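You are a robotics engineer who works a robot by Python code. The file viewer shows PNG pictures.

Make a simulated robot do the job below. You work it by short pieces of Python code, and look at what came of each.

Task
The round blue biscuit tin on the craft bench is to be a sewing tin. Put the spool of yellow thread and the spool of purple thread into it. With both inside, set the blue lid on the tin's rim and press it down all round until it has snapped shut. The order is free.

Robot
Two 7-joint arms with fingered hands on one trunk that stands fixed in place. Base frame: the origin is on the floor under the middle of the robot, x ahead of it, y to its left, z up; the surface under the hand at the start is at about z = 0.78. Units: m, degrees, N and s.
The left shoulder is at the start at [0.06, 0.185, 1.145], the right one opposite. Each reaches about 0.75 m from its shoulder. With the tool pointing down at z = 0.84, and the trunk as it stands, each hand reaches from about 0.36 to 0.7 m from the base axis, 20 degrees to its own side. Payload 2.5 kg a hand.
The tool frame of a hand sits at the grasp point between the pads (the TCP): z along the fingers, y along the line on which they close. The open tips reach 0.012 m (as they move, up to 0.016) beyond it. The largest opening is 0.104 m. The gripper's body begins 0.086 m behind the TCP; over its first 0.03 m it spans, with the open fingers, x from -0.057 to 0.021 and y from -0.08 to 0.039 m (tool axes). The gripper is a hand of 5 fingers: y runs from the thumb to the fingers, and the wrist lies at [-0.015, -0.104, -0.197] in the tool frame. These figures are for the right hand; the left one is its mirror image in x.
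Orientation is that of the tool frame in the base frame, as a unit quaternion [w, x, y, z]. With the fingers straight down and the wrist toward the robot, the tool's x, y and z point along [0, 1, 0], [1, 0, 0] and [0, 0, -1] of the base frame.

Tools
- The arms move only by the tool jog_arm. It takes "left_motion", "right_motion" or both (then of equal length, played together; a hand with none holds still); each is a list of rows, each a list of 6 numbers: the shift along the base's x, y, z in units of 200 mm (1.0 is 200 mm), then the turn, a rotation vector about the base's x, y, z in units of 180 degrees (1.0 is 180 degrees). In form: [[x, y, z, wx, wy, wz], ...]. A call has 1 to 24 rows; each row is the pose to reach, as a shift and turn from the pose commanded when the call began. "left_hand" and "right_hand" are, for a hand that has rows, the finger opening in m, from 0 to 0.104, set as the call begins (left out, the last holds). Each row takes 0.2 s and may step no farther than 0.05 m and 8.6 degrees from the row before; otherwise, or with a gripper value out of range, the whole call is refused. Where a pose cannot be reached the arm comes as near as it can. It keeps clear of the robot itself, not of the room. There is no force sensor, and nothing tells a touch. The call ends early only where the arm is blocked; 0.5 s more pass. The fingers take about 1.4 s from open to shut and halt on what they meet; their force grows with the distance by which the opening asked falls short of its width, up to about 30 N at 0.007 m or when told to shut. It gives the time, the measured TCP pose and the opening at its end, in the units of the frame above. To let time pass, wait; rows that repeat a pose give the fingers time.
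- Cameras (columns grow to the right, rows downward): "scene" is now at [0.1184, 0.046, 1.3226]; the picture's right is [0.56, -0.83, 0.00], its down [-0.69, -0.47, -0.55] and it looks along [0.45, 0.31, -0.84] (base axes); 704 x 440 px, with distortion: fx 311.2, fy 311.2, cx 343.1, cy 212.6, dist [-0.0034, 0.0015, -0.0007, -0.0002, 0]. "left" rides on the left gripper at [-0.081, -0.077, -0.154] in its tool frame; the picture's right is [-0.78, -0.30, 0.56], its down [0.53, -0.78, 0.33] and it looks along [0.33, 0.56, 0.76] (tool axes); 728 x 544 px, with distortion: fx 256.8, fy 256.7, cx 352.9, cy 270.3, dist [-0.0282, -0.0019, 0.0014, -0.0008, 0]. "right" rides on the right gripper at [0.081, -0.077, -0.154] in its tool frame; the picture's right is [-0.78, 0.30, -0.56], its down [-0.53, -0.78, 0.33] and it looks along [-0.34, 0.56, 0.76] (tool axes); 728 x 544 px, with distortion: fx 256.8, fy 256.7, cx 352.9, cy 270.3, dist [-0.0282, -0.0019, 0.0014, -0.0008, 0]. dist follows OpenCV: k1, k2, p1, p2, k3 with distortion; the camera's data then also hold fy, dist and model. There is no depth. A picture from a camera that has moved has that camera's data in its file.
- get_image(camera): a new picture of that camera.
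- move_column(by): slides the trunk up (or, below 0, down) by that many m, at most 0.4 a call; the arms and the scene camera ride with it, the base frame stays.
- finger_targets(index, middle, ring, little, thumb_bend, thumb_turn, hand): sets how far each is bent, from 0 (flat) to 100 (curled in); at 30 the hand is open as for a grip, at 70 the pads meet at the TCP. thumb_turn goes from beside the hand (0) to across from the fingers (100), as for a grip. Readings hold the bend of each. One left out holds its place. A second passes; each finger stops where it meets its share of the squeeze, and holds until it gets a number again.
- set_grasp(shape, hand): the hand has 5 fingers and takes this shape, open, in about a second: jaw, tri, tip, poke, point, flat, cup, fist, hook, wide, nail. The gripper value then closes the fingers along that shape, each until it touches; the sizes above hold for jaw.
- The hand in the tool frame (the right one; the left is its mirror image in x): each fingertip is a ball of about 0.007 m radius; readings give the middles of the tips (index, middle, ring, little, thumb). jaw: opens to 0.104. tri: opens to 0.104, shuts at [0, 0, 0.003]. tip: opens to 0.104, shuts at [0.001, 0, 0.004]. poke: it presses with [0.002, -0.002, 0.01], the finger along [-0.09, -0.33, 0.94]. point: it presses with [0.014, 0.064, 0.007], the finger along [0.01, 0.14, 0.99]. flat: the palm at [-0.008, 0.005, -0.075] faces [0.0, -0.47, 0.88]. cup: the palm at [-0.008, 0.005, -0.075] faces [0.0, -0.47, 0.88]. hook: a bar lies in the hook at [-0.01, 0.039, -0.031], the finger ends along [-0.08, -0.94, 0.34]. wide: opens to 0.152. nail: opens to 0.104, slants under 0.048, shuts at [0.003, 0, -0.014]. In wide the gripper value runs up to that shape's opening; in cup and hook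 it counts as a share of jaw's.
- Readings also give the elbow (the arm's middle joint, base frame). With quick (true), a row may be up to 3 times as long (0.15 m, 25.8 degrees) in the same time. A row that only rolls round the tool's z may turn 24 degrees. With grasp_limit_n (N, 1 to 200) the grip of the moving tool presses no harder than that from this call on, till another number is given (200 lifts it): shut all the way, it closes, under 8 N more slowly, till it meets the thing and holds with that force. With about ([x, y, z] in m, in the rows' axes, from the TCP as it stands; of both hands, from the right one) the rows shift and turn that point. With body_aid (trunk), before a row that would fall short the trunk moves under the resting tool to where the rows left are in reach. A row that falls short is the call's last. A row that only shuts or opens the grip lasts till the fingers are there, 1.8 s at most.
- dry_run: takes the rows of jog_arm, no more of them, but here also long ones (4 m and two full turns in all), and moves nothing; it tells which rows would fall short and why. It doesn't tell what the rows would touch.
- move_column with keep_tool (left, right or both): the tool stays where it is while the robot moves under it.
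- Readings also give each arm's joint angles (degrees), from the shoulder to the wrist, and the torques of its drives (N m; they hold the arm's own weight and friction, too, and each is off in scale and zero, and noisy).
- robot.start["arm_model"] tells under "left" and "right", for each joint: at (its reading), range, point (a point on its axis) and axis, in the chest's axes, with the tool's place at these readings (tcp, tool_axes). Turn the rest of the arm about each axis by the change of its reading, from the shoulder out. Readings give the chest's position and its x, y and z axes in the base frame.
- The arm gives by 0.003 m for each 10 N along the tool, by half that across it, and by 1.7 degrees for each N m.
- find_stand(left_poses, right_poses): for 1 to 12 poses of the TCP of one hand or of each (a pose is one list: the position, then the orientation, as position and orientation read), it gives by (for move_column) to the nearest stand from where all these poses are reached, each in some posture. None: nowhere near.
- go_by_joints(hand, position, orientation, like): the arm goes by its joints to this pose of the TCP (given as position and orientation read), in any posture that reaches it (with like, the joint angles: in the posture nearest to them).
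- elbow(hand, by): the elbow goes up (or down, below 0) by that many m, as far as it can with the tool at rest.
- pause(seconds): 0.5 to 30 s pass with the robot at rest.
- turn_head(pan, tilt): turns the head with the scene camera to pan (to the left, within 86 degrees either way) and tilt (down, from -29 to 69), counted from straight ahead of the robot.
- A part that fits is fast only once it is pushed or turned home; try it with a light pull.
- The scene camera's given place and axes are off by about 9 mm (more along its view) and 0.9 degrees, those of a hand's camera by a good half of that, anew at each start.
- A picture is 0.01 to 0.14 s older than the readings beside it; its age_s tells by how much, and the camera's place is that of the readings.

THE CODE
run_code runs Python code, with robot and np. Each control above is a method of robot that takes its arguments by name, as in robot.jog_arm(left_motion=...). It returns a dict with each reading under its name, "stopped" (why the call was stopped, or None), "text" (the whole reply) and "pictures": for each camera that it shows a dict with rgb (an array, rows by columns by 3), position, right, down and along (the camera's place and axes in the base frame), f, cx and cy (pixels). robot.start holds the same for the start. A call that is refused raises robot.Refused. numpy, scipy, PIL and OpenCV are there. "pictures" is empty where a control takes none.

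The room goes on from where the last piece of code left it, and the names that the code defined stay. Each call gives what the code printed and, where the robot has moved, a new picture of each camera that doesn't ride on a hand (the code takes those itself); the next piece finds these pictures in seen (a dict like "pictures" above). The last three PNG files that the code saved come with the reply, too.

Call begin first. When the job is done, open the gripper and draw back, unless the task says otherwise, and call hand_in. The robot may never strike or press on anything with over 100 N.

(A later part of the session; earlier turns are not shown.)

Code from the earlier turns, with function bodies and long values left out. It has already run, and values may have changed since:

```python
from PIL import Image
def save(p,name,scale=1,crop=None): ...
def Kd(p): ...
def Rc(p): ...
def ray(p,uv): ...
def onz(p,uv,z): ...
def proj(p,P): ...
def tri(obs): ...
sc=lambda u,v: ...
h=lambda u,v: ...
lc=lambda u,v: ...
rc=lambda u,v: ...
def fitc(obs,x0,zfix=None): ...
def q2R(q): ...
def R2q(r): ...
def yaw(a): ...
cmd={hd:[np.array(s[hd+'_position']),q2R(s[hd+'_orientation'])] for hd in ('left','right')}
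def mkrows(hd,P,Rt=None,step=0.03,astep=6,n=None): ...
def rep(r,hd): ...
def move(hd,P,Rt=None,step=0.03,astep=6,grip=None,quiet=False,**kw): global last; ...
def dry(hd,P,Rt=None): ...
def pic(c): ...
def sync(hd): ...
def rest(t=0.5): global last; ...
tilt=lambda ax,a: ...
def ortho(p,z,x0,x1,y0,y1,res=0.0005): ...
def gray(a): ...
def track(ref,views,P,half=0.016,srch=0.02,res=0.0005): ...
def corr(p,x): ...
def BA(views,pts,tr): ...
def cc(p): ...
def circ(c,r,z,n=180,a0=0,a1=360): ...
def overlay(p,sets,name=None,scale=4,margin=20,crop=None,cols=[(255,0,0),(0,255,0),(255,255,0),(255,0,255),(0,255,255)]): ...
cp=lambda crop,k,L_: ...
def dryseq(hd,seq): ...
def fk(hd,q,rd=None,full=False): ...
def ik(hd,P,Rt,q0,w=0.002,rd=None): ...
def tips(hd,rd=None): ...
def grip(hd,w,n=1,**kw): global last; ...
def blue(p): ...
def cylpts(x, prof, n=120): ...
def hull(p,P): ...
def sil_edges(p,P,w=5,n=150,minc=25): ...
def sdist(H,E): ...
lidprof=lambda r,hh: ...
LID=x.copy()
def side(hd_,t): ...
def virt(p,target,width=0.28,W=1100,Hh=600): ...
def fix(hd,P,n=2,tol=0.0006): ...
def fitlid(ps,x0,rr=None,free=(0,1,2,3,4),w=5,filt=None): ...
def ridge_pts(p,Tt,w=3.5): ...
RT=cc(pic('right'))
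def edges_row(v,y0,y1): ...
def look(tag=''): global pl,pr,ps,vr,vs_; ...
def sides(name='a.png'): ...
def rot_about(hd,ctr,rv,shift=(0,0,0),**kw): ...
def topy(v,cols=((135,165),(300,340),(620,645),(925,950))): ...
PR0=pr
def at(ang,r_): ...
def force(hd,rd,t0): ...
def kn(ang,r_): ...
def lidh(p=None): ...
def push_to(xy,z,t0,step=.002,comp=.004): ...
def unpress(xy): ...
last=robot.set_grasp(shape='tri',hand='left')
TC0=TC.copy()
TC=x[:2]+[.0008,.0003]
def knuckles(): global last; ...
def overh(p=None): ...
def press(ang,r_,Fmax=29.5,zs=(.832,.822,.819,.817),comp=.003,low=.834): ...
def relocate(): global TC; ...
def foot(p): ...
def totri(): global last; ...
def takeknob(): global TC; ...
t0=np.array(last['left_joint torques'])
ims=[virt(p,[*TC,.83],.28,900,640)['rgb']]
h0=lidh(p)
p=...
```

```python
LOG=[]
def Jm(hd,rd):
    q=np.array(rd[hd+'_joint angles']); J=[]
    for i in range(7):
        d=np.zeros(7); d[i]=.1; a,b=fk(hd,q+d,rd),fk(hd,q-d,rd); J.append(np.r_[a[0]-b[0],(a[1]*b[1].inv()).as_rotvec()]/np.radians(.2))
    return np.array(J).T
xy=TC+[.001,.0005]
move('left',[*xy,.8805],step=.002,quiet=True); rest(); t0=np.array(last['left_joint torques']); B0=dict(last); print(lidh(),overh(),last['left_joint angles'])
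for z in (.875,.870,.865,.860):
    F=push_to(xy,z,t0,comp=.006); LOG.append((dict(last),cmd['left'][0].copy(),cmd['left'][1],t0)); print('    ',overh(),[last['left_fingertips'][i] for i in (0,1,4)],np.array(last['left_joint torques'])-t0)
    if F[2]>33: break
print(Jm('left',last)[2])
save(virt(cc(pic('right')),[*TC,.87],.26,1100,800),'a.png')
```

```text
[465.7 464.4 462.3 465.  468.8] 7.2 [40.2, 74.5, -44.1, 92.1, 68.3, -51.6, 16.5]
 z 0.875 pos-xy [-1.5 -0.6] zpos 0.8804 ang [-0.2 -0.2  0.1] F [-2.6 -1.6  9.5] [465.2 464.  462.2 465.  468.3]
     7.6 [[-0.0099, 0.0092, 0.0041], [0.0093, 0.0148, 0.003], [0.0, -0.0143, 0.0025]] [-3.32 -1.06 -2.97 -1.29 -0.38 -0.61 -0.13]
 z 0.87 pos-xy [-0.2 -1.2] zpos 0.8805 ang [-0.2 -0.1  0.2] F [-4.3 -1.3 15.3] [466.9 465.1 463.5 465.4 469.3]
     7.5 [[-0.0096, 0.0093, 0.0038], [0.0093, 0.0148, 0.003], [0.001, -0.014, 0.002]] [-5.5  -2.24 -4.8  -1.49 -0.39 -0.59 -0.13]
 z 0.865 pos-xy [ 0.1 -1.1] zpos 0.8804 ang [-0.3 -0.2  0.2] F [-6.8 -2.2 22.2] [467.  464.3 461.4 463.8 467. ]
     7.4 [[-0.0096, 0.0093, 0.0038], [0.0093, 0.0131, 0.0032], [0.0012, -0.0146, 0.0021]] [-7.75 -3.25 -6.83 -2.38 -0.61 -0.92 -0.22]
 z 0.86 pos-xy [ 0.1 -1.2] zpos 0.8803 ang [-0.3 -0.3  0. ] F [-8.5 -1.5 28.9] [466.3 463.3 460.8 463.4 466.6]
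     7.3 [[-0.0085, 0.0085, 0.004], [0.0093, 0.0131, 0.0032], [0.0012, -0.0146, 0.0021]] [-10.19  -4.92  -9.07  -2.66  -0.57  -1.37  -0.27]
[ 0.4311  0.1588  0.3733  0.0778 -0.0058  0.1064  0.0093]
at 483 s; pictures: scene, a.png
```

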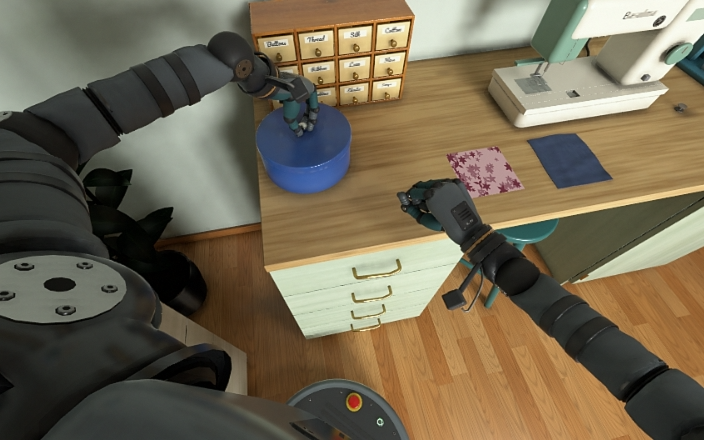

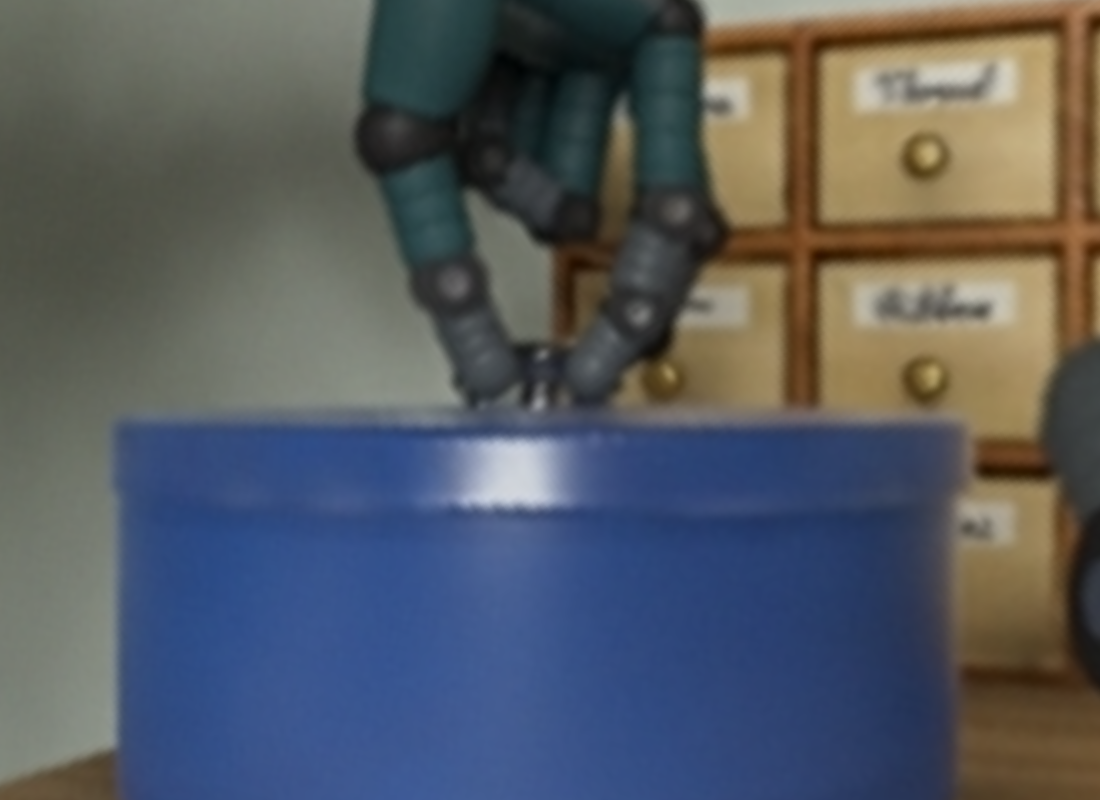

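```python
for z in (.856,.8535):
    F=push_to(xy,z,t0,comp=.003); LOG.append((dict(last),cmd['left'][0].copy(),cmd['left'][1],t0)); print('    ',overh(),np.array(last['left_joint torques'])-t0)
rest(2.0)
def pulltest(z0=.8805,zs=(.8835,.886,.8885)):
    move('left',[*xy,z0],step=.004,quiet=True); rest(); t0=np.array(last['left_joint torques'])
    p=cc(pic('right')); ims=[virt(p,[*TC,.83],.28,900,640)['rgb']]; h0=lidh(p); print('rest',h0,foot(p),overh(p))
    for z in zs:
        move('left',[*xy,z],step=.001,quiet=True); rest(); p=cc(pic('right')); hh=lidh(p); print(z,last['left_position'],force('left',last,t0),hh-h0,foot(p))
        if np.median(hh-h0)>7: break
    ims.append(virt(p,[*TC,.83],.28,900,640)['rgb']); Image.fromarray(np.hstack(ims)).save('a.png')
pulltest()
```

```text
left t 483.8 pos [0.4937, 0.3925, 0.8789] err mm [ 3.8 -1.3 22.9] deg [-0.6 -0.3  0.2] gap 0.0122 stop stopped in row 3 (left hand): the arm was blocked; the commanded pose is now the measured one
time_s: 483.8
left_position: [0.4937, 0.3925, 0.8789]
left_orientation: [0.006, 0.706, 0.708, -0.002]
left_finger_gap: 0.0122
left_shape: tri
left_bend: [69.0, 66.0, 100.0, 100.0, 64.0, 100.0]
left_fingertips: [[-0.0084, 0.0081, 0.0048], [0.0093, 0.0131, 0.0032], [0.0243, -0.0039, -0.0652], [0.0366, -0.0064, -0.0709], [-0.0003, -0.0145, 0.0015]]
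left_joint angles: [40.7, 73.1, -43.6, 89.8, 69.1, -51.7, 14.6]
left_joint torques: [4.62, 6.48, 3.98, 0.64, -0.49, 0.37, -0.02]
left_elbow: [0.1304, 0.4376, 1.0889]
right_position: [0.4746, 0.143, 0.8463]
right_orientation: [0.08, 0.156, 0.873, 0.454]
Traceback (most recent call last):
  File "code58", line 3, in <module>
    F=push_to(xy,z,t0,comp=.003); LOG.append((dict(last),cmd['left'][0].copy(),cmd['left'][1],t0)); print('    ',overh(),np.array(last['left_joint torques'])-t0)
  File "code43", line 6, in push_to
    move('left',[*nxy,z],step=step,quiet=True); rest(); F=force('left',last,t0)
    ~~~~^^^^^^^^^^^^^^^^^^^^^^^^^^^^^^^^^^^^^^
  File "code4", line 27, in move
    rep(r,hd); print(r['text'][:600]); cmd[hd]=[np.array(r[hd+'_position']),q2R(r[hd+'_orientation'])]; raise RuntimeError('stopped')
                                                                                                        ^^^^^^^^^^^^^^^^^^^^^^^^^^^^^
RuntimeError: stopped
at 484 s; pictures: scene
```

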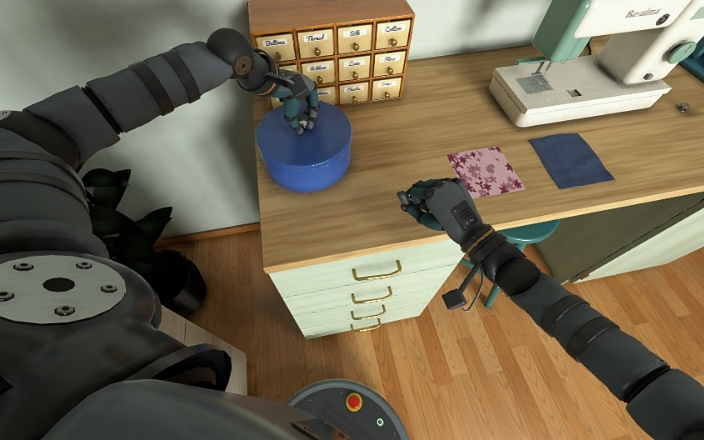

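```python
rest(); pl=cc(pic('left')); x=fitlid([pl],[*(TC+[.004,0]),.8497,0,0],w=10,free=(0,1)); x=fitlid([pl],x,w=4,free=(0,1)); TC=x[:2]+[.0,.0003]; print(TC-TC0)
xy=cmd['left'][0][:2].copy()
def pulltest(z0=.8805,zs=(.8835,.886,.8885)):
    move('left',[*xy,z0],step=.004,quiet=True); rest(); t0=np.array(last['left_joint torques'])
    p=cc(pic('right')); ims=[virt(p,[*TC,.83],.28,900,640)['rgb']]; h0=lidh(p); print('rest',h0,foot(p),overh(p))
    for z in zs:
        move('left',[*xy,z],step=.001,quiet=True); rest(); p=cc(pic('right')); hh=lidh(p); print(z,last['left_position'],force('left',last,t0),hh-h0,foot(p))
        if np.median(hh-h0)>7: break
    ims.append(virt(p,[*TC,.83],.28,900,640)['rgb']); Image.fromarray(np.hstack(ims)).save('a.png')
pulltest(z0=.8795)
```

```text
lid [0.4929 0.3939 0.8497] tilt deg [0. 0.] [78] [0.4526 0.8235]
lid [0.4929 0.3943 0.8497] tilt deg [0. 0.] [79] [0.4148 0.9415]
[ 0.0269 -0.0197]
rest [467.6 465.6 463.6 465.6 468.9] [684.2 714.4 683.2] 8.0
0.8835 [0.491, 0.3936, 0.881] [-1.8 -0.3 -4.6] [ 6.   3.1  1.7 -1.6  1.7] [684.  714.2 682.7]
0.886 [0.4908, 0.394, 0.8841] [-1.2  0.3 -4.4] [8.7 6.5 5.6 3.6 7. ] [684.1 713.1 680.1]
0.8885 [0.49, 0.3935, 0.8863] [-1.   1.1 -4.7] [15.3 17.1 17.4 14.3 14.8] [684.  713.  680.4]
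at 490 s; pictures: scene, a.png
```

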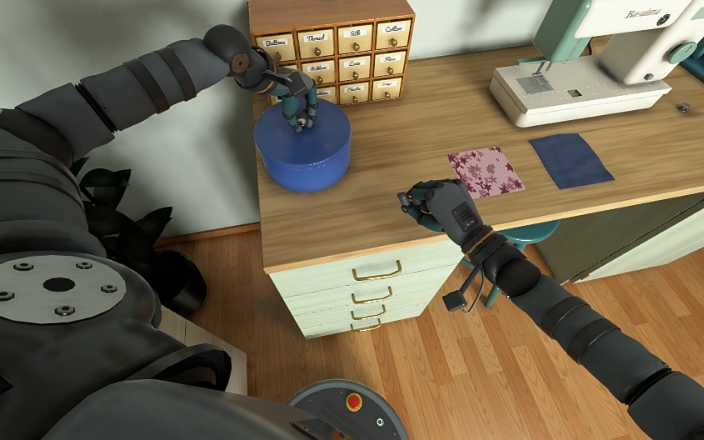

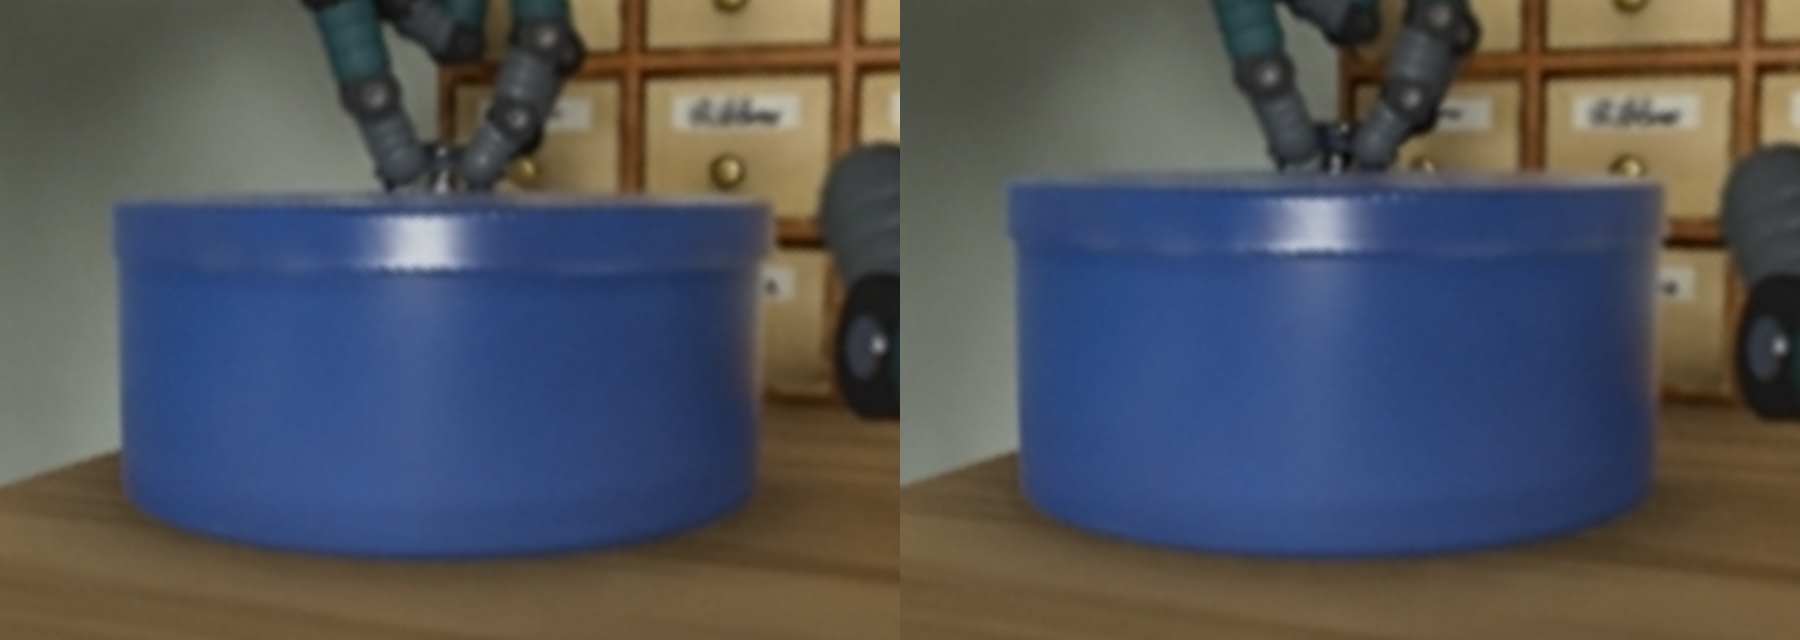

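```python
move('left',[*xy,.8803],step=.002,quiet=True); rest(); print(lidh(),overh())
a=virt(RT,[*TC0,.83],.26,2200,1600)['rgb']; b=virt(PR0,[*TC0,.83],.26,2200,1600)['rgb']
def strip(im): return np.hstack([im[400:760,180:480],im[400:760,950:1150],im[400:760,1700:2000]])
def strip2(im): return np.hstack([im[1200:1500,180:480],im[1200:1500,950:1150],im[1200:1500,1700:2000]])
o=np.vstack([np.hstack([strip(a),strip(b)]),np.hstack([strip2(a),strip2(b)])]).copy()
for y in (60,80,100,120): o[y,::6]=(255,0,0)
Image.fromarray(o).save('a.png')
```

```text
[468.1 465.9 463.8 464.2 471.8] 12.1
at 492 s; pictures: scene, a.png
```

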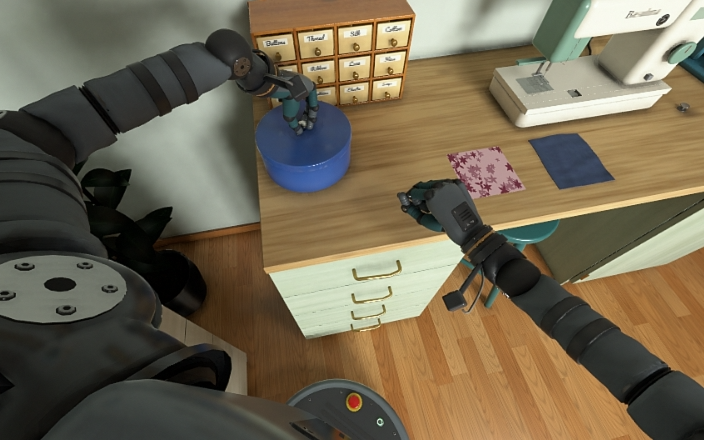

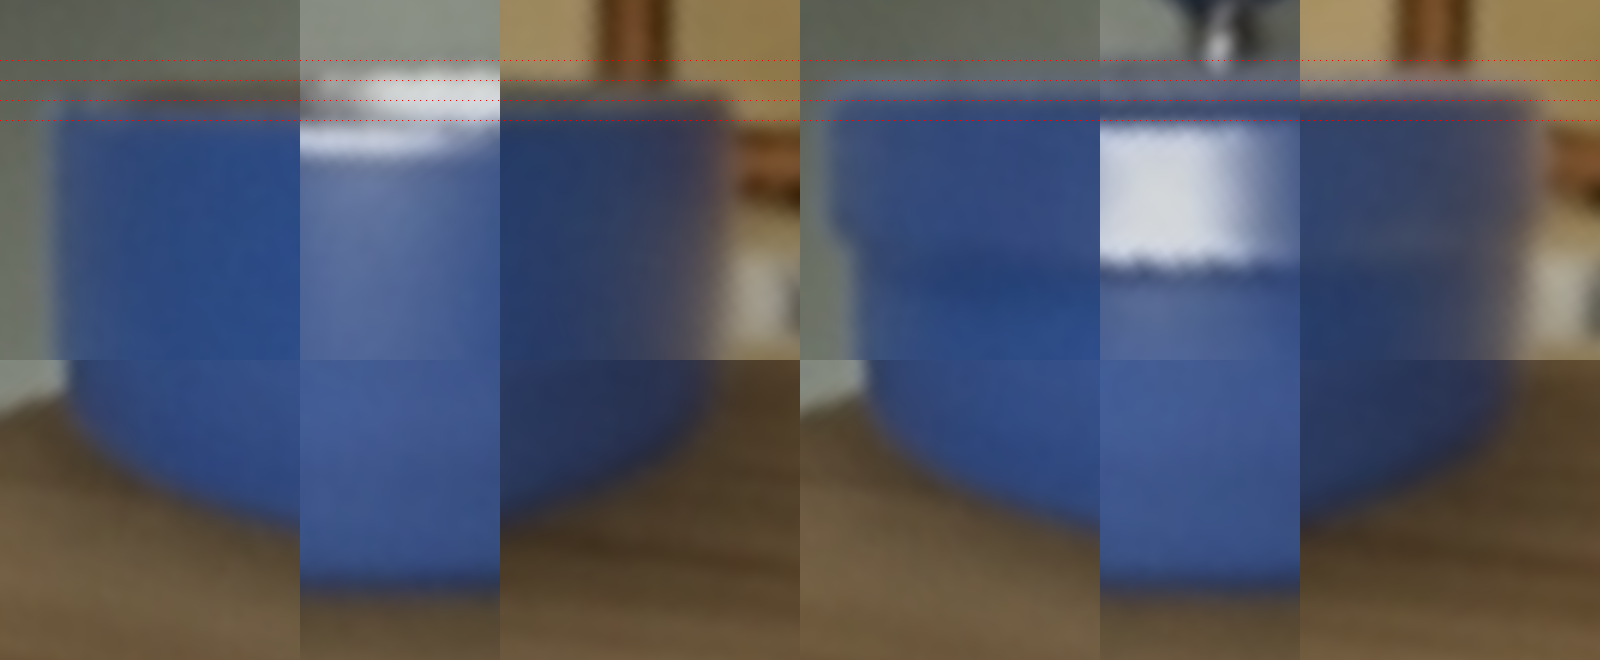

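```python
def locate():
    global TC
    pl=cc(pic('left')); x=fitlid([pl],[*(np.array(last['left_position'][:2])),.8497,0,0],w=10,free=(0,1)); x=fitlid([pl],x,w=4,free=(0,1)); TC=x[:2]+[0,.0003]; print('TC',TC,'moved',TC-TC0)
move('left',[.479,.401,.8808],step=.001,quiet=True); rest(); rep(last,'left'); locate(); print(lidh(),overh())
move('left',cmd['left'][0]+[.0028,-.0018,0],step=.001,quiet=True); rest(); rep(last,'left'); locate(); print(lidh(),overh())
```

```text
left t 495.9 pos [0.4771, 0.4011, 0.8804] err mm [-1.9  0.1 -0.4] deg [ 0.2 -0.2  0. ] gap 0.0112 stop None
lid [0.4786 0.4016 0.8497] tilt deg [0. 0.] [105] [0.2018 0.6265]
lid [0.4786 0.4017 0.8497] tilt deg [0. 0.] [104] [0.1834 0.6055]
TC [0.4786 0.402 ] moved [ 0.0126 -0.0123]
[464.6 463.6 461.6 464.1 466.7] 14.8
left t 497.8 pos [0.4789, 0.4011, 0.8806] err mm [-2.9  1.9 -0.2] deg [ 0.2  0.2 -0. ] gap 0.0107 stop None
lid [0.4795 0.4022 0.8497] tilt deg [0. 0.] [102] [0.2939 0.7742]
lid [0.4795 0.4023 0.8497] tilt deg [0. 0.] [101] [0.2652 0.7789]
TC [0.4795 0.4026] moved [ 0.0135 -0.0117]
[465.6 463.7 463.1 465.8 466.9] 7.8
at 498 s; pictures: scene
```

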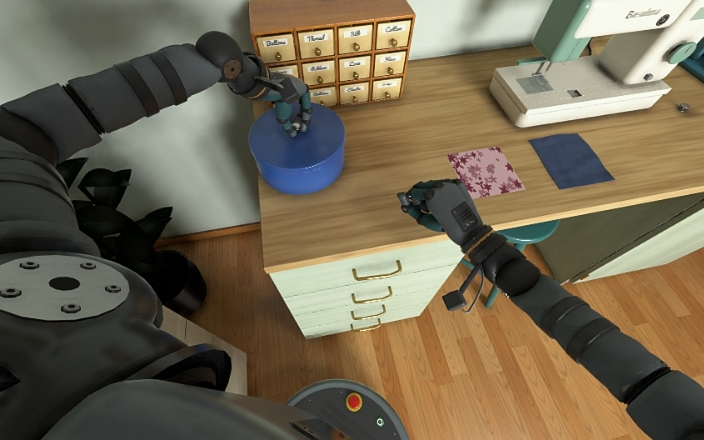

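```python
for i in range(6):
    o=overh()
    if abs(o-11)<1.8: break
    move('left',cmd['left'][0]+np.array([.94,-.34,0])*np.sign(o-11)*.0007,quiet=True); rest(); print(cmd['left'][0],last['left_position'],overh())
grip('left',0.0,grasp_limit_n=22); rest()
xy=np.array(last['left_position'][:2]); c0=cmd['left'][0].copy(); print(xy,c0,overh())
t0=np.array(last['left_joint torques'])
def cpress(dz,kx=-.30,ky=-.05):
    move('left',c0+[kx*dz,ky*dz,-dz],step=.006,quiet=True); rest(); F=force('left',last,t0)
    print(dz,np.round((np.array(last['left_position'])-[*xy,.8805])*1000,1),'F',F,'per joint',np.round(-(np.array(last['left_joint torques'])-t0)[[0,1,2,5]]/Jm('left',last)[2][[0,1,2,5]],1),lidh(),overh(),last['left_fingertips'][1],last['left_fingertips'][4]); return F
for dz in (.006,.012,.018):
    F=cpress(dz)
```

```text
[0.4811 0.3994 0.8808] [0.4789, 0.4011, 0.8806] 8.7
[0.4805 0.3997 0.8808] [0.4785, 0.4009, 0.8807] 8.7
[0.4798 0.3999 0.8808] [0.4781, 0.401, 0.8807] 10.7
left t 501.1 pos [0.477, 0.4004, 0.88] err mm [-2.8  0.5 -0.8] deg [ 0.1  0.1 -0.2] gap 0.0094 stop None
[0.477  0.4004] [0.4798 0.3999 0.8808] 12.8
0.006 [-0.3 -0.1 -0.6] F [-1.9  0.8  9.4] per joint [ 7.6 14.   8.6  9. ] [465.7 464.5 462.8 465.6 467.2] 12.6 [0.0088, 0.0149, 0.0046] [0.0001, -0.0118, 0.0018]
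0.012 [-0.3  0.3 -0.3] F [-1.9 -0.4 17.8] per joint [16.3 18.7 16.5 16.9] [465.9 464.7 462.8 466.6 468.2] 12.7 [0.0088, 0.0149, 0.0046] [0.0001, -0.0118, 0.0018]
0.018 [-0.4 -1.2  0.1] F [-3.9 -1.7 27.4] per joint [24.7 26.3 24.9 23.9] [465.1 463.2 461.5 465.1 466.7] 13.1 [0.0102, 0.0156, 0.0042] [0.0018, -0.0118, 0.0023]
at 505 s; pictures: scene
```

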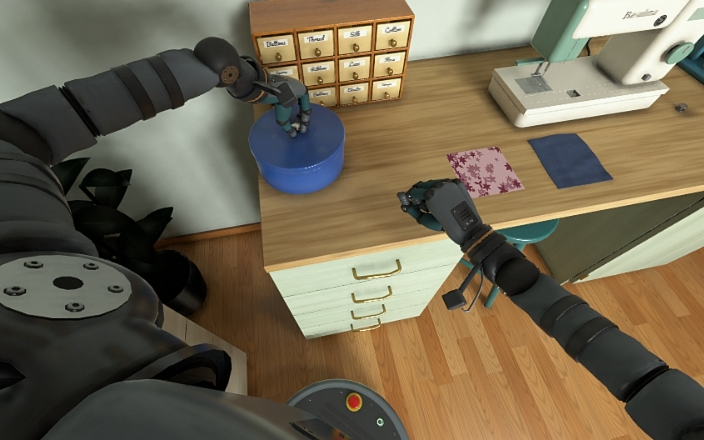

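```python
def cpress(dz,kx=-.38,ky=-.05):
    move('left',c0+[kx*dz,ky*dz,-dz],step=.007,quiet=True); rest(); F=force('left',last,t0)
    print(dz,np.round((np.array(last['left_position'])-[*xy,.8805])*1000,1),'F',F,'per joint',np.round(-(np.array(last['left_joint torques'])-t0)[[0,1,2,5]]/Jm('left',last)[2][[0,1,2,5]],1),lidh(),overh(),last['left_fingertips'][1],last['left_fingertips'][4]); return F
try:
    for dz in (.023,.028,.032,.035):
        F=cpress(dz)
        if F[2]>48 or last['left_position'][2]<.877: break
    rest(1.0); save(virt(cc(pic('right')),[*TC,.87],.26,1100,800),'b.png')
    move('left',c0,step=.018,quiet=True); rest(); rep(last,'left')
except RuntimeError as e: print('stopped')
xy=cmd['left'][0][:2].copy(); pulltest(z0=.8805)
```

```text
0.023 [-0.9 -1.2  0.1] F [ 0.6 -0.9 32. ] per joint [32.6 29.3 32.  34.1] [465.1 463.3 461.6 464.8 465.9] 12.8 [0.0102, 0.0156, 0.0042] [0.0021, -0.0108, 0.0016]
0.028 [-1.6 -1.6 -0.4] F [ 2.5  0.4 37.4] per joint [39.1 36.6 38.8 41.2] [464.8 463.1 461.2 464.5 466.6] 13.1 [0.0095, 0.0161, 0.0043] [0.0021, -0.0108, 0.0016]
left t 507.9 pos [0.477, 0.3998, 0.8801] err mm [ 9.3  1.5 31.3] deg [-0.2 -2.2 -0.1] gap 0.008 stop stopped in row 1 (left hand): the arm was blocked; the commanded pose is now the measured one
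time_s: 507.9
left_position: [0.477, 0.3998, 0.8801]
left_orientation: [0.021, 0.706, 0.707, 0.01]
left_finger_gap: 0.008
left_shape: tri
left_bend: [68.0, 64.0, 100.0, 100.0, 66.0, 100.0]
left_fingertips: [[-0.0072, 0.0086, 0.0047], [0.0094, 0.014, 0.004], [0.0243, -0.0039, -0.0652], [0.0366, -0.0064, -0.0709], [0.0008, -0.0107, 0.0018]]
left_joint angles: [35.2, 79.1, -42.8, 94.1, 71.1, -44.8, 16.2]
left_joint torques: [4.14, 7.48, 4.25, 0.43, -0.42, 0.5, 0.03]
left_elbow: [0.1096, 0.4475, 1.1054]
right_position: [0.4739, 0.1434, 0.8467]
right_orientation: [0.081, 0.156, 0.873, 0.455]
right_
stopped
rest [464.7 463.5 462.3 465.2 466.4] [687.5 718.4 687.5] 10.3
0.8835 [0.4767, 0.4007, 0.8821] [-0.6  0.3 -3.3] [ 2.   4.1  6.7  7.6 11.6] [687.  717.9 686.7]
0.886 [0.4758, 0.4, 0.8844] [-0.7  0.2 -3.8] [ 8.7 14.9 19.7 20.9 22.1] [686.7 717.5 686.5]
at 512 s; pictures: scene, a.png
```

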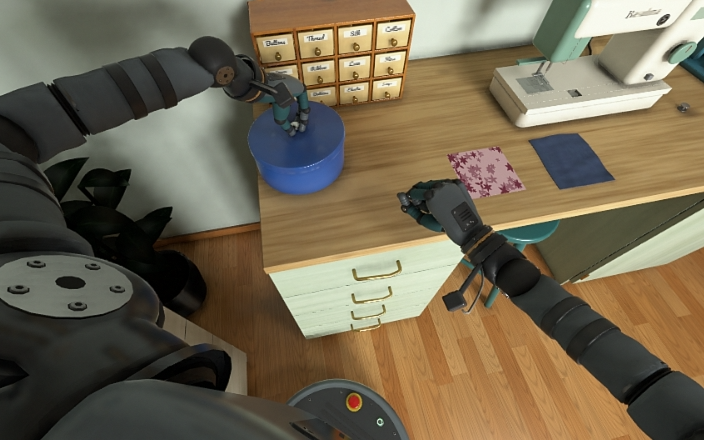

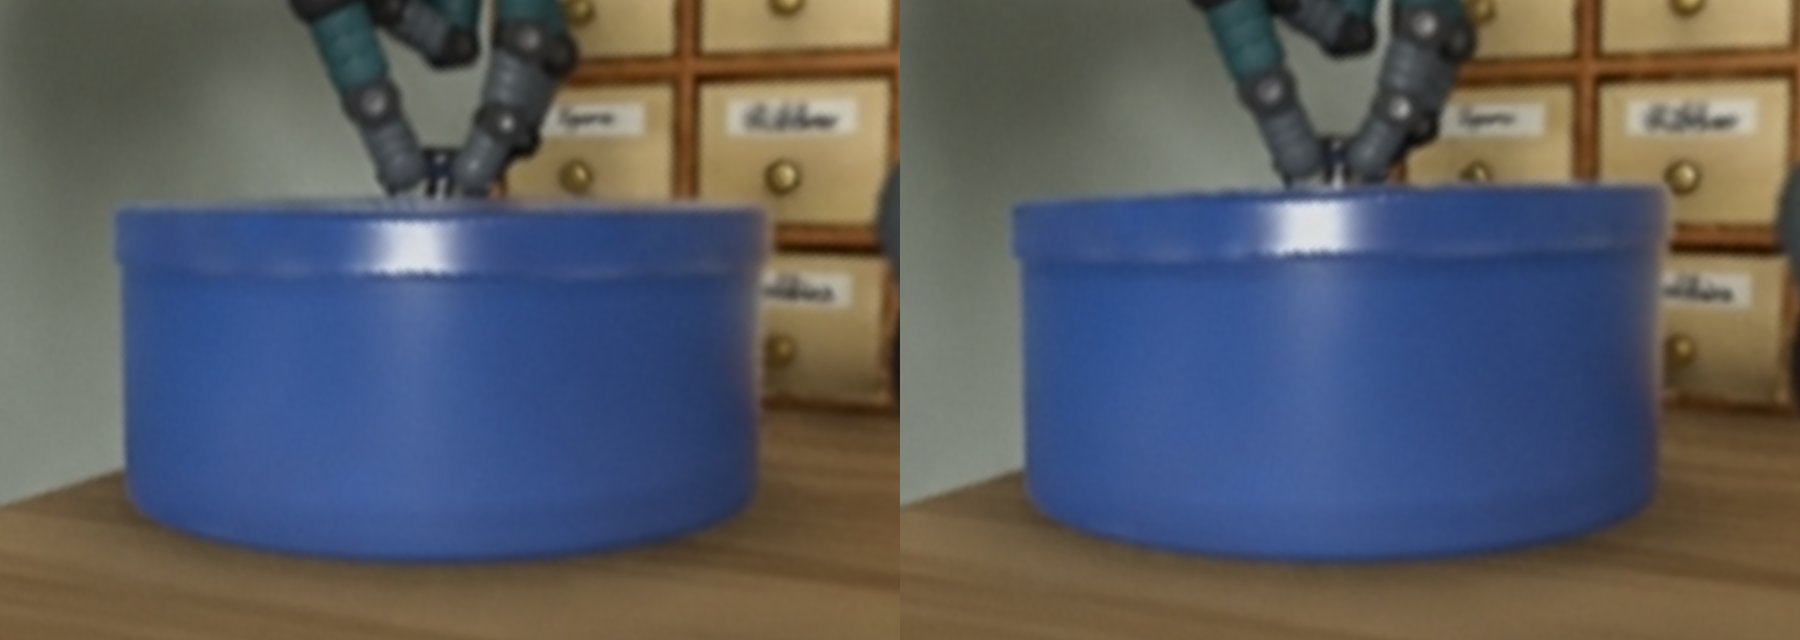

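```python
grip('left',0.04); rest(); print('released',lidh(),overh())
move('left',[*TC,.93],yaw(0),step=.012,quiet=True); rest(); takeknob(); print(TC-TC0,lidh(),overh())
U=np.array([.94,-.34,0])
def tinu(p):
    v=virt(p,[*TC,.83],.26,1100,800); A=v['rgb'].astype(float); c=A[340:380].mean(0); bl=c[:,2]-(c[:,0]+c[:,1])/2; mid=(bl[60:85].mean()+bl[160:180].mean())/2; k=70+np.where(bl[70:]>mid)[0][0]; return round(k-1+(mid-bl[k-1])/(bl[k]-bl[k-1]),1)
def wiggle(seq=(.002,.004,.002,0,-.002,-.004,-.002,0)):
    c=cmd['left'][0].copy()
    for d in seq:
        move('left',c+U*d,step=.001,quiet=True); rest(); p=cc(pic('right')); print('  d',d,'overhang',overh(p),'tin edge',tinu(p),'h',lidh(p))
print('control, not pressed'); wiggle()
```

```text
left t 513.4 pos [0.4758, 0.4001, 0.8848] err mm [-1.2  0.3 -1.2] deg [ 0.2 -0.4 -0.1] gap 0.0415 stop None
released [464.6 463.6 462.4 465.7 466.7] 14.4
lid [0.4787 0.405  0.8497] tilt deg [0. 0.] [119] [0.2327 0.7431]
lid [0.4787 0.405  0.8497] tilt deg [0. 0.] [119] [0.2319 0.7075]
left t 518.2 pos [0.4812, 0.406, 0.8808] err mm [ 0.2  0.2 -0.4] deg [ 0.  -0.3 -0. ] gap 0.0411 stop None
left t 520.2 pos [0.4806, 0.407, 0.8807] err mm [-0.4  1.2 -0.5] deg [-0.1 -0.1  0.2] gap 0.0147 stop None
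left t 522.2 pos [0.4797, 0.4065, 0.8811] err mm [-1.3  0.7 -0.1] deg [-0.2  0.3  0.2] gap 0.0081 stop None
[ 0.0135 -0.009 ] [467.8 465.9 465.  467.  469.5] 8.1
control, not pressed
  d 0.002 overhang 7.3 tin edge 126.5 h [467.8 465.9 464.4 465.4 468.9]
  d 0.004 overhang 7.6 tin edge 135.0 h [467.2 465.3 463.9 464.5 468. ]
  d 0.002 overhang 7.3 tin edge 135.3 h [467.1 465.3 463.8 464.4 467.8]
  d 0 overhang 7.3 tin edge 134.3 h [467.1 465.2 464.1 466.5 468.1]
  d -0.002 overhang 7.5 tin edge 134.2 h [467.  465.3 464.2 465.7 468.2]
  d -0.004 overhang 12.9 tin edge 131.8 h [467.1 465.7 463.9 466.  468.5]
  d -0.002 overhang 12.9 tin edge 131.6 h [467.3 465.1 463.7 465.3 467.9]
  d 0 overhang 7.3 tin edge 132.1 h [467.  465.2 463.9 465.9 468.2]
at 531 s; pictures: scene
```

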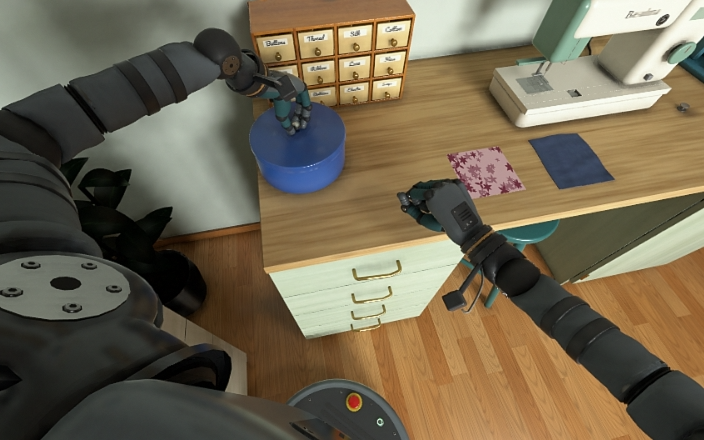

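```python
grip('left',0.0,grasp_limit_n=22); rest()
xy=np.array(last['left_position'][:2]); c0=np.array([*xy,.8808]); move('left',c0,quiet=True); rest(); t0=np.array(last['left_joint torques']); print(overh())
try:
    for dz in (.006,.012,.018,.023,.027):
        F=cpress(dz,kx=-.33)
    rest(1.5)
    move('left',c0+[-.003,0,-.008],step=.03,quiet=True); move('left',c0,step=.004,quiet=True); rest(); rep(last,'left')
except RuntimeError as e: print('stopped')
print(lidh(),overh()); wiggle((-.002,-.004,-.005,-.002,0,.002,.004,.002,0))
```

```text
left t 531.9 pos [0.4795, 0.4082, 0.881] err mm [-1.5  2.4 -0.2] deg [-0.2  0.4  0.3] gap 0.0083 stop None
7.9
0.006 [-1.  -0.7  0. ] F [-2.2 -0.6  9.2] per joint [7.4 9.8 7.9 7.8] [465.7 463.3 462.8 463.9 466.7] 8.4 [0.0101, 0.0126, 0.0038] [0.0, -0.0096, 0.0026]
0.012 [-1.1  1.  -2. ] F [-1.2  0.5 16.6] per joint [15.9 18.9 15.8 14.9] [466.9 465.2 463.4 464.7 467.5] 8.8 [0.0101, 0.0126, 0.0038] [-0.0009, -0.0089, 0.0028]
0.018 [-3.2  1.7  0.2] F [-1.8  1.9 25.1] per joint [23.8 31.6 24.3 22.5] [466.9 465.  463.2 464.4 466.9] 8.2 [0.0101, 0.0126, 0.0038] [-0.0009, -0.0089, 0.0028]
0.023 [-3.5 -0.3  0.1] F [ 0.2  3.3 30.9] per joint [31.1 39.2 31.2 29.9] [464.3 462.4 461.4 463.3 467.1] 9.1 [0.0097, 0.0135, 0.004] [-0.0016, -0.0083, 0.0026]
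left t 538.8 pos [0.4781, 0.4119, 0.8808] err mm [ 7.5  5.  27. ] deg [-0.4 -1.1  0.3] gap 0.0079 stop stopped in row 1 (left hand): the arm was blocked; the commanded pose is now the measured one
time_s: 538.8
left_position: [0.4781, 0.4119, 0.8808]
left_orientation: [0.009, 0.705, 0.709, 0.004]
left_finger_gap: 0.0079
left_shape: tri
left_bend: [61.0, 66.0, 100.0, 100.0, 69.0, 100.0]
left_fingertips: [[-0.0096, 0.0175, 0.0041], [0.0102, 0.0115, 0.0039], [0.0244, -0.0046, -0.0656], [0.0366, -0.0049, -0.071], [-0.0016, -0.0083, 0.0026]]
left_joint angles: [35.3, 77.9, -40.9, 91.5, 72.2, -47.6, 13.1]
left_joint torques: [4.14, 7.69, 4.09, 0.2, -0.65, 0.56, -0.03]
left_elbow: [0.1133, 0.4462, 1.1012]
right_position: [0.4736, 0.1422, 0.8449]
right_orientation: [0.08, 0.155, 0.873, 0.455]
r
stopped
[466.2 463.8 462.5 463.5 466.3] 7.7
  d -0.002 overhang 12.6 tin edge 136.0 h [464.7 462.8 460.8 463.1 466.4]
  d -0.004 overhang 12.4 tin edge 132.2 h [463.8 462.  460.3 462.2 464.8]
  d -0.005 overhang 13.6 tin edge 128.8 h [463.2 461.1 460.2 463.1 465. ]
  d -0.002 overhang 11.0 tin edge 129.3 h [463.4 461.8 460.2 462.  464.7]
  d 0 overhang 7.2 tin edge 129.5 h [463.7 461.4 459.9 461.3 464.2]
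  d 0.002 overhang 7.4 tin edge 133.4 h [463.4 461.3 459.6 460.7 464.4]
  d 0.004 overhang 8.1 tin edge 139.0 h [463.1 461.1 459.3 461.3 463.5]
  d 0.002 overhang 7.1 tin edge 139.0 h [463.  461.3 459.  459.7 464.5]
  d 0 overhang 7.6 tin edge 137.8 h [463.2 461.3 459.4 461.7 463.8]
at 549 s; pictures: scene
```

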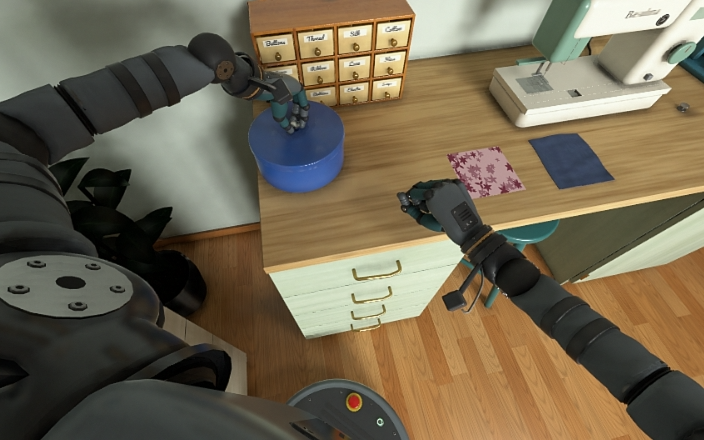

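```python
grip('left',0.04); rest(); p_=np.array(last['left_position'])
move('left',[*p_[:2],.93],yaw(0),step=.012,quiet=True); rest(); TC=p_[:2].copy()
pl=cc(pic('left')); x=fitlid([pl],[*TC,.8497,0,0],w=12,free=(0,1)); TC=x[:2].copy()
takeknob(); print(TC-TC0,lidh(),overh(),last['left_fingertips'])
move('left',[.483,.397,.8808],step=.001,quiet=True); rest(); move('left',[.481,.399,.8808],step=.001,quiet=True); rest(); rep(last,'left'); locate(); print(lidh(),overh(),last['left_fingertips'])
pl=cc(pic('left')); save(pl,'a.png',4,(290,250,420,390)); save(virt(cc(pic('right')),[*TC,.85],.26,1100,800),'b.png')
```

```text
left t 551.6 pos [0.4769, 0.4108, 0.8804] err mm [-1.2 -1.1 -0.4] deg [ 0.3 -0.3  0. ] gap 0.0403 stop None
lid [0.4836 0.4074 0.8497] tilt deg [0. 0.] [100] [0.1786 0.4428]
lid [0.4836 0.4074 0.8497] tilt deg [0. 0.] [100] [0.2006 0.4581]
lid [0.4836 0.4074 0.8497] tilt deg [0. 0.] [99] [0.1889 0.4059]
left t 556.1 pos [0.4869, 0.4068, 0.8811] err mm [ 1.  -1.4 -0.1] deg [ 0.1 -0.9 -0.1] gap 0.0414 stop None
left t 558.1 pos [0.4861, 0.406, 0.8811] err mm [ 0.2 -2.2 -0.1] deg [ 0.1 -0.6 -0. ] gap 0.0094 stop None
left t 560.1 pos [0.4835, 0.4052, 0.8819] err mm [-2.4 -3.   0.7] deg [ 0.1 -0.2 -0.3] gap 0.0079 stop None
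[ 0.0184 -0.0066] [466.2 464.3 464.  464.9 467.8] 8.5 [[-0.0095, 0.0083, 0.0036], [0.0094, 0.0129, 0.0044], [0.0253, -0.0052, -0.0655], [0.0376, -0.0062, -0.0699], [0.0006, -0.0144, 0.0026]]
left t 564.8 pos [0.4821, 0.3978, 0.8813] err mm [ 1.1 -1.2  0.5] deg [ 0.3 -0.6 -0.3] gap 0.0075 stop None
lid [0.4839 0.3985 0.8497] tilt deg [0. 0.] [58] [0.1614 0.4362]
lid [0.4839 0.3985 0.8497] tilt deg [0. 0.] [58] [0.1647 0.4399]
TC [0.4839 0.3988] moved [ 0.0179 -0.0155]
[465.4 463.9 463.2 464.  467.1] 9.3 [[-0.0095, 0.0083, 0.0036], [0.0099, 0.0141, 0.0047], [0.0253, -0.0034, -0.0667], [0.0362, -0.0051, -0.0723], [0.002, -0.0124, 0.0027]]
at 565 s; pictures: scene, a.png, b.png
```

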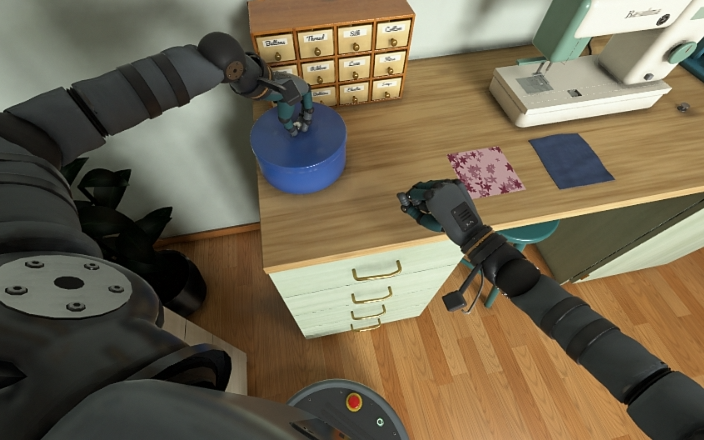

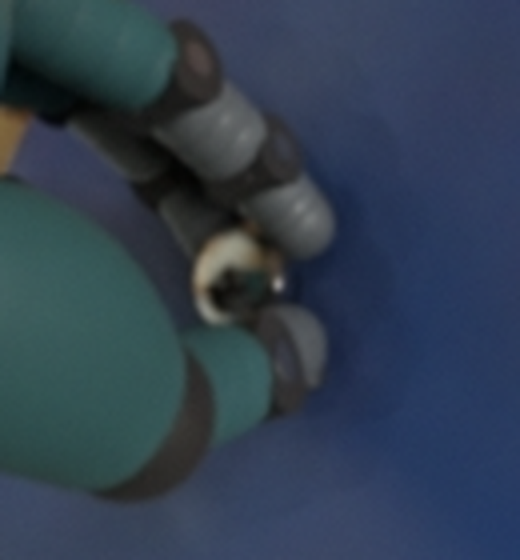

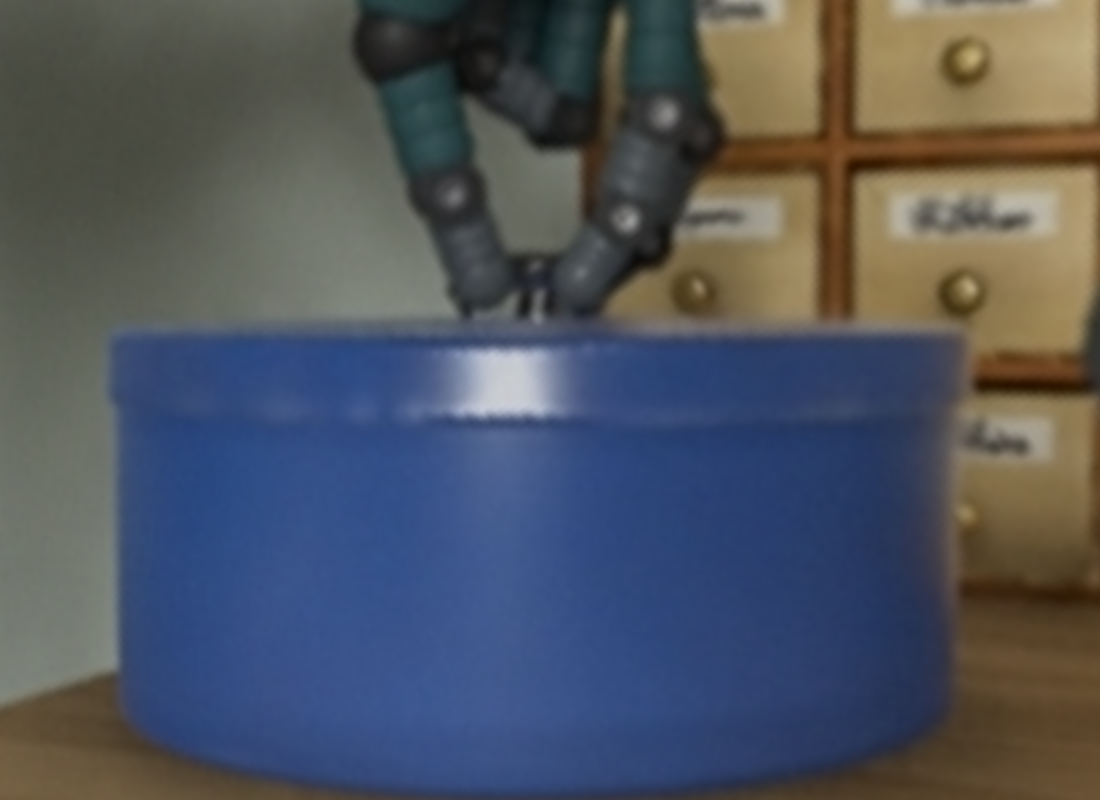

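```python
xy=np.array(last['left_position'][:2]); c0=np.array([*xy,.8808]); move('left',c0,quiet=True); rest(); t0=np.array(last['left_joint torques'])
for dz in (.006,.012): F=cpress(dz,kx=-.3,ky=-.03)
def firm(c0,dzs,kx=-.3,ky=-.03):
    global last
    p0=cmd['left'][0]; rows=[[float(v) for v in (c0+[kx*d,ky*d,-d]-p0)/.2]+[0.,0.,0.] for d in dzs]
    ta=last['time_s']; last=robot.jog_arm(left_motion=rows); print('took',round(last['time_s']-ta,2),last['stopped'],last['left_position'],force('left',last,t0))
    if last['stopped']: sync('left')
    else: cmd['left'][0]=c0+[kx*dzs[-1],ky*dzs[-1],-dzs[-1]]; move('left',c0,step=.02,quiet=True)
    rest()
firm(c0,(.030,.042,.042,.042)); rep(last,'left'); print(lidh(),overh(),last['left_fingertips'])
wiggle((-.002,-.004,-.002,0,.002,.004,.002,0))
```

```text
0.006 [-0.8  0.3  0. ] F [2.2 0.2 6.4] per joint [8.8 4.  7.3 4.9] [465.4 463.6 462.8 464.  467. ] 9.0 [0.0096, 0.0143, 0.0038] [0.002, -0.0124, 0.0027]
0.012 [-1.   0.4 -0.1] F [-0.6  1.1 15.8] per joint [15.9 18.4 15.3 11.5] [463.5 461.9 461.3 462.3 464.8] 8.1 [0.0086, 0.0145, 0.0052] [0.002, -0.0124, 0.0027]
took 0.9 stopped in row 3 (left hand): the arm was blocked; the commanded pose is now the measured one [0.4833, 0.3997, 0.8809] [ 3.3 -2.1 -0.9]
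left t 569.5 pos [0.483, 0.3983, 0.88] err mm [-0.3 -1.4 -0.9] deg [ 0.  -0.2 -0. ] gap 0.0075 stop None
[461.6 459.3 458.2 459.7 463.3] 10.9 [[-0.009, 0.009, 0.0042], [0.0083, 0.0139, 0.0046], [0.0253, -0.0034, -0.0667], [0.0362, -0.0051, -0.0723], [0.0033, -0.011, 0.0027]]
  d -0.002 overhang 13.3 tin edge 138.4 h [461.3 459.8 458.4 459.6 463.3]
  d -0.004 overhang 13.2 tin edge 132.8 h [460.6 458.9 457.1 460.5 462.7]
  d -0.002 overhang 13.9 tin edge 133.1 h [460.7 459.2 458.  460.5 462.7]
  d 0 overhang 13.0 tin edge 130.4 h [460.4 458.5 457.6 459.5 462.8]
  d 0.002 overhang 7.6 tin edge 130.0 h [460.5 458.8 457.3 460.5 462.3]
  d 0.004 overhang 7.7 tin edge 131.9 h [459.8 458.2 457.3 459.6 462.6]
  d 0.002 overhang 7.6 tin edge 131.6 h [460.4 458.8 457.2 460.1 462.5]
  d 0 overhang 8.3 tin edge 131.2 h [460.  458.5 457.5 459.9 462.8]
at 579 s; pictures: scene
```

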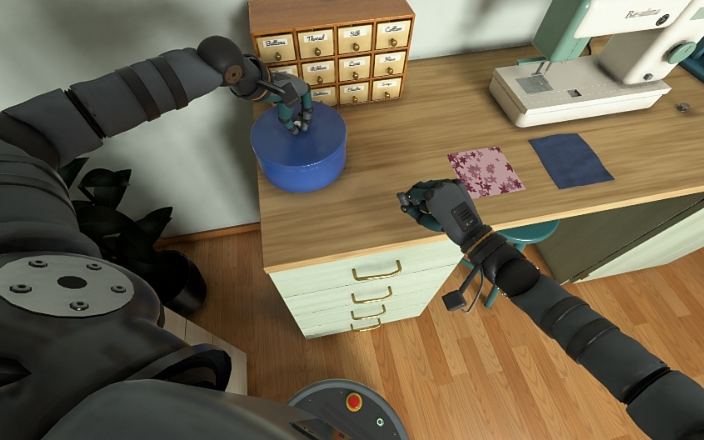

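```python
def regrasp():
    global TC
    grip('left',0.04); rest(); p_=np.array(last['left_position'])
    move('left',[*p_[:2],.93],yaw(0),step=.012,quiet=True); rest()
    pl=cc(pic('left')); x=fitlid([pl],[*p_[:2],.8497,0,0],w=12,free=(0,1)); TC=x[:2].copy()
    takeknob(); print('moved',TC-TC0,lidh(),overh(),last['left_fingertips'])
regrasp()
xy=np.array(last['left_position'][:2]); c0=np.array([*xy,.8808]); move('left',c0,quiet=True); rest(); t0=np.array(last['left_joint torques'])
for dz in (.006,.011,.015): F=cpress(dz,kx=-.4,ky=-.03)
down=0
for i in range(3):
    last=robot.move_column(by=-.008); down+=.008; st=last['stopped']; rest(); F=force('left',last,t0)
    print(down,st,last['chest position'],last['left_position'],F,last['left_fingertips'][4],last['right_position'])
    if st or F[2]>52 or F[2]<15 or last['left_position'][2]<.877: break
rest(1.0)
last=robot.move_column(by=down); rest(); print(last['stopped'],last['chest position'],last['left_position'],force('left',last,t0))
```

```text
left t 580.3 pos [0.4839, 0.4002, 0.8818] err mm [0.6 0.5 0.9] deg [ 0.  -0.3 -0.2] gap 0.048 stop None
lid [0.4853 0.4026 0.8497] tilt deg [0. 0.] [102] [0.1759 0.4225]
lid [0.4852 0.4026 0.8497] tilt deg [0. 0.] [101] [0.1932 0.4224]
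lid [0.4853 0.4026 0.8497] tilt deg [0. 0.] [99] [0.1805 0.4006]
left t 585.0 pos [0.4872, 0.4033, 0.8819] err mm [-0.4 -0.1  0.7] deg [-0.2 -0.3  0.1] gap 0.0406 stop None
left t 586.2 pos [0.4858, 0.4033, 0.88] err mm [-1.8 -0.1 -1.2] deg [-0.1 -0.1  0.2] gap 0.0301 stop None
left t 588.5 pos [0.4851, 0.4044, 0.8813] err mm [-2.5  1.   0.1] deg [-0.2  0.3 -0. ] gap 0.0081 stop None
moved [ 0.0201 -0.0114] [465.  463.6 462.8 465.5 466.9] 12.9 [[-0.0092, 0.0136, 0.0047], [0.009, 0.0139, 0.0034], [0.0252, -0.0065, -0.0573], [0.0357, -0.0072, -0.0643], [0.001, -0.014, 0.0039]]
0.006 [-1.5 -1.8  0.8] F [-0.4  0.8  9. ] per joint [ 8.4 12.1  9.  10.4] [464.5 463.5 463.  465.5 466.8] 12.6 [0.0079, 0.0145, 0.0036] [0.0, -0.0112, 0.0039]
0.011 [-4.5 -0.5  0.8] F [-2.3  1.  15. ] per joint [13.2 20.  13.9 13.4] [465.3 463.1 462.8 465.4 467.7] 12.6 [0.0092, 0.0169, 0.0044] [0.0007, -0.0092, 0.0034]
0.015 [-5.  -0.6  0.7] F [-0.4  1.2 19.4] per joint [19.3 22.7 19.1 17.7] [465.4 463.2 462.5 465.  467.8] 12.6 [0.0092, 0.0169, 0.0044] [0.0007, -0.0092, 0.0034]
0.008 the arm was blocked; the commanded pose is now the measured one [0.0039, 0.0021, 1.1433] [0.4848, 0.406, 0.8808] [ 5.4 -0.  -3.1] [0.0007, -0.0092, 0.0034] [0.4728, 0.1431, 0.8366]
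None [0.0053, 0.0018, 1.1504] [0.4845, 0.4057, 0.8854] [ 6.   1.  -8.6]
at 597 s; pictures: scene
```

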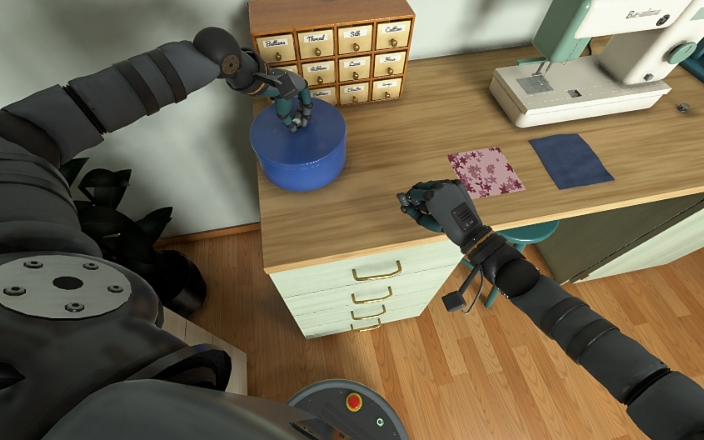

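```python
sync('left'); sync('right'); p=cc(pic('right')); print(lidh(p),overh(p),foot(p),last['left_fingertips']); save(virt(p,[*TC,.83],.26,1100,800),'a.png')
save(pic('left'),'b.png',4,(290,250,420,390))
```

```text
[473.4 472.8 472.1 473.9 479.2] 12.4 [675.7 707.8 678.5] [[-0.01, 0.0143, 0.0043], [0.009, 0.0154, 0.0036], [0.0247, -0.0035, -0.0652], [0.0368, -0.006, -0.0701], [0.0003, -0.0099, 0.0033]]
at 597 s; pictures: a.png, b.png
```

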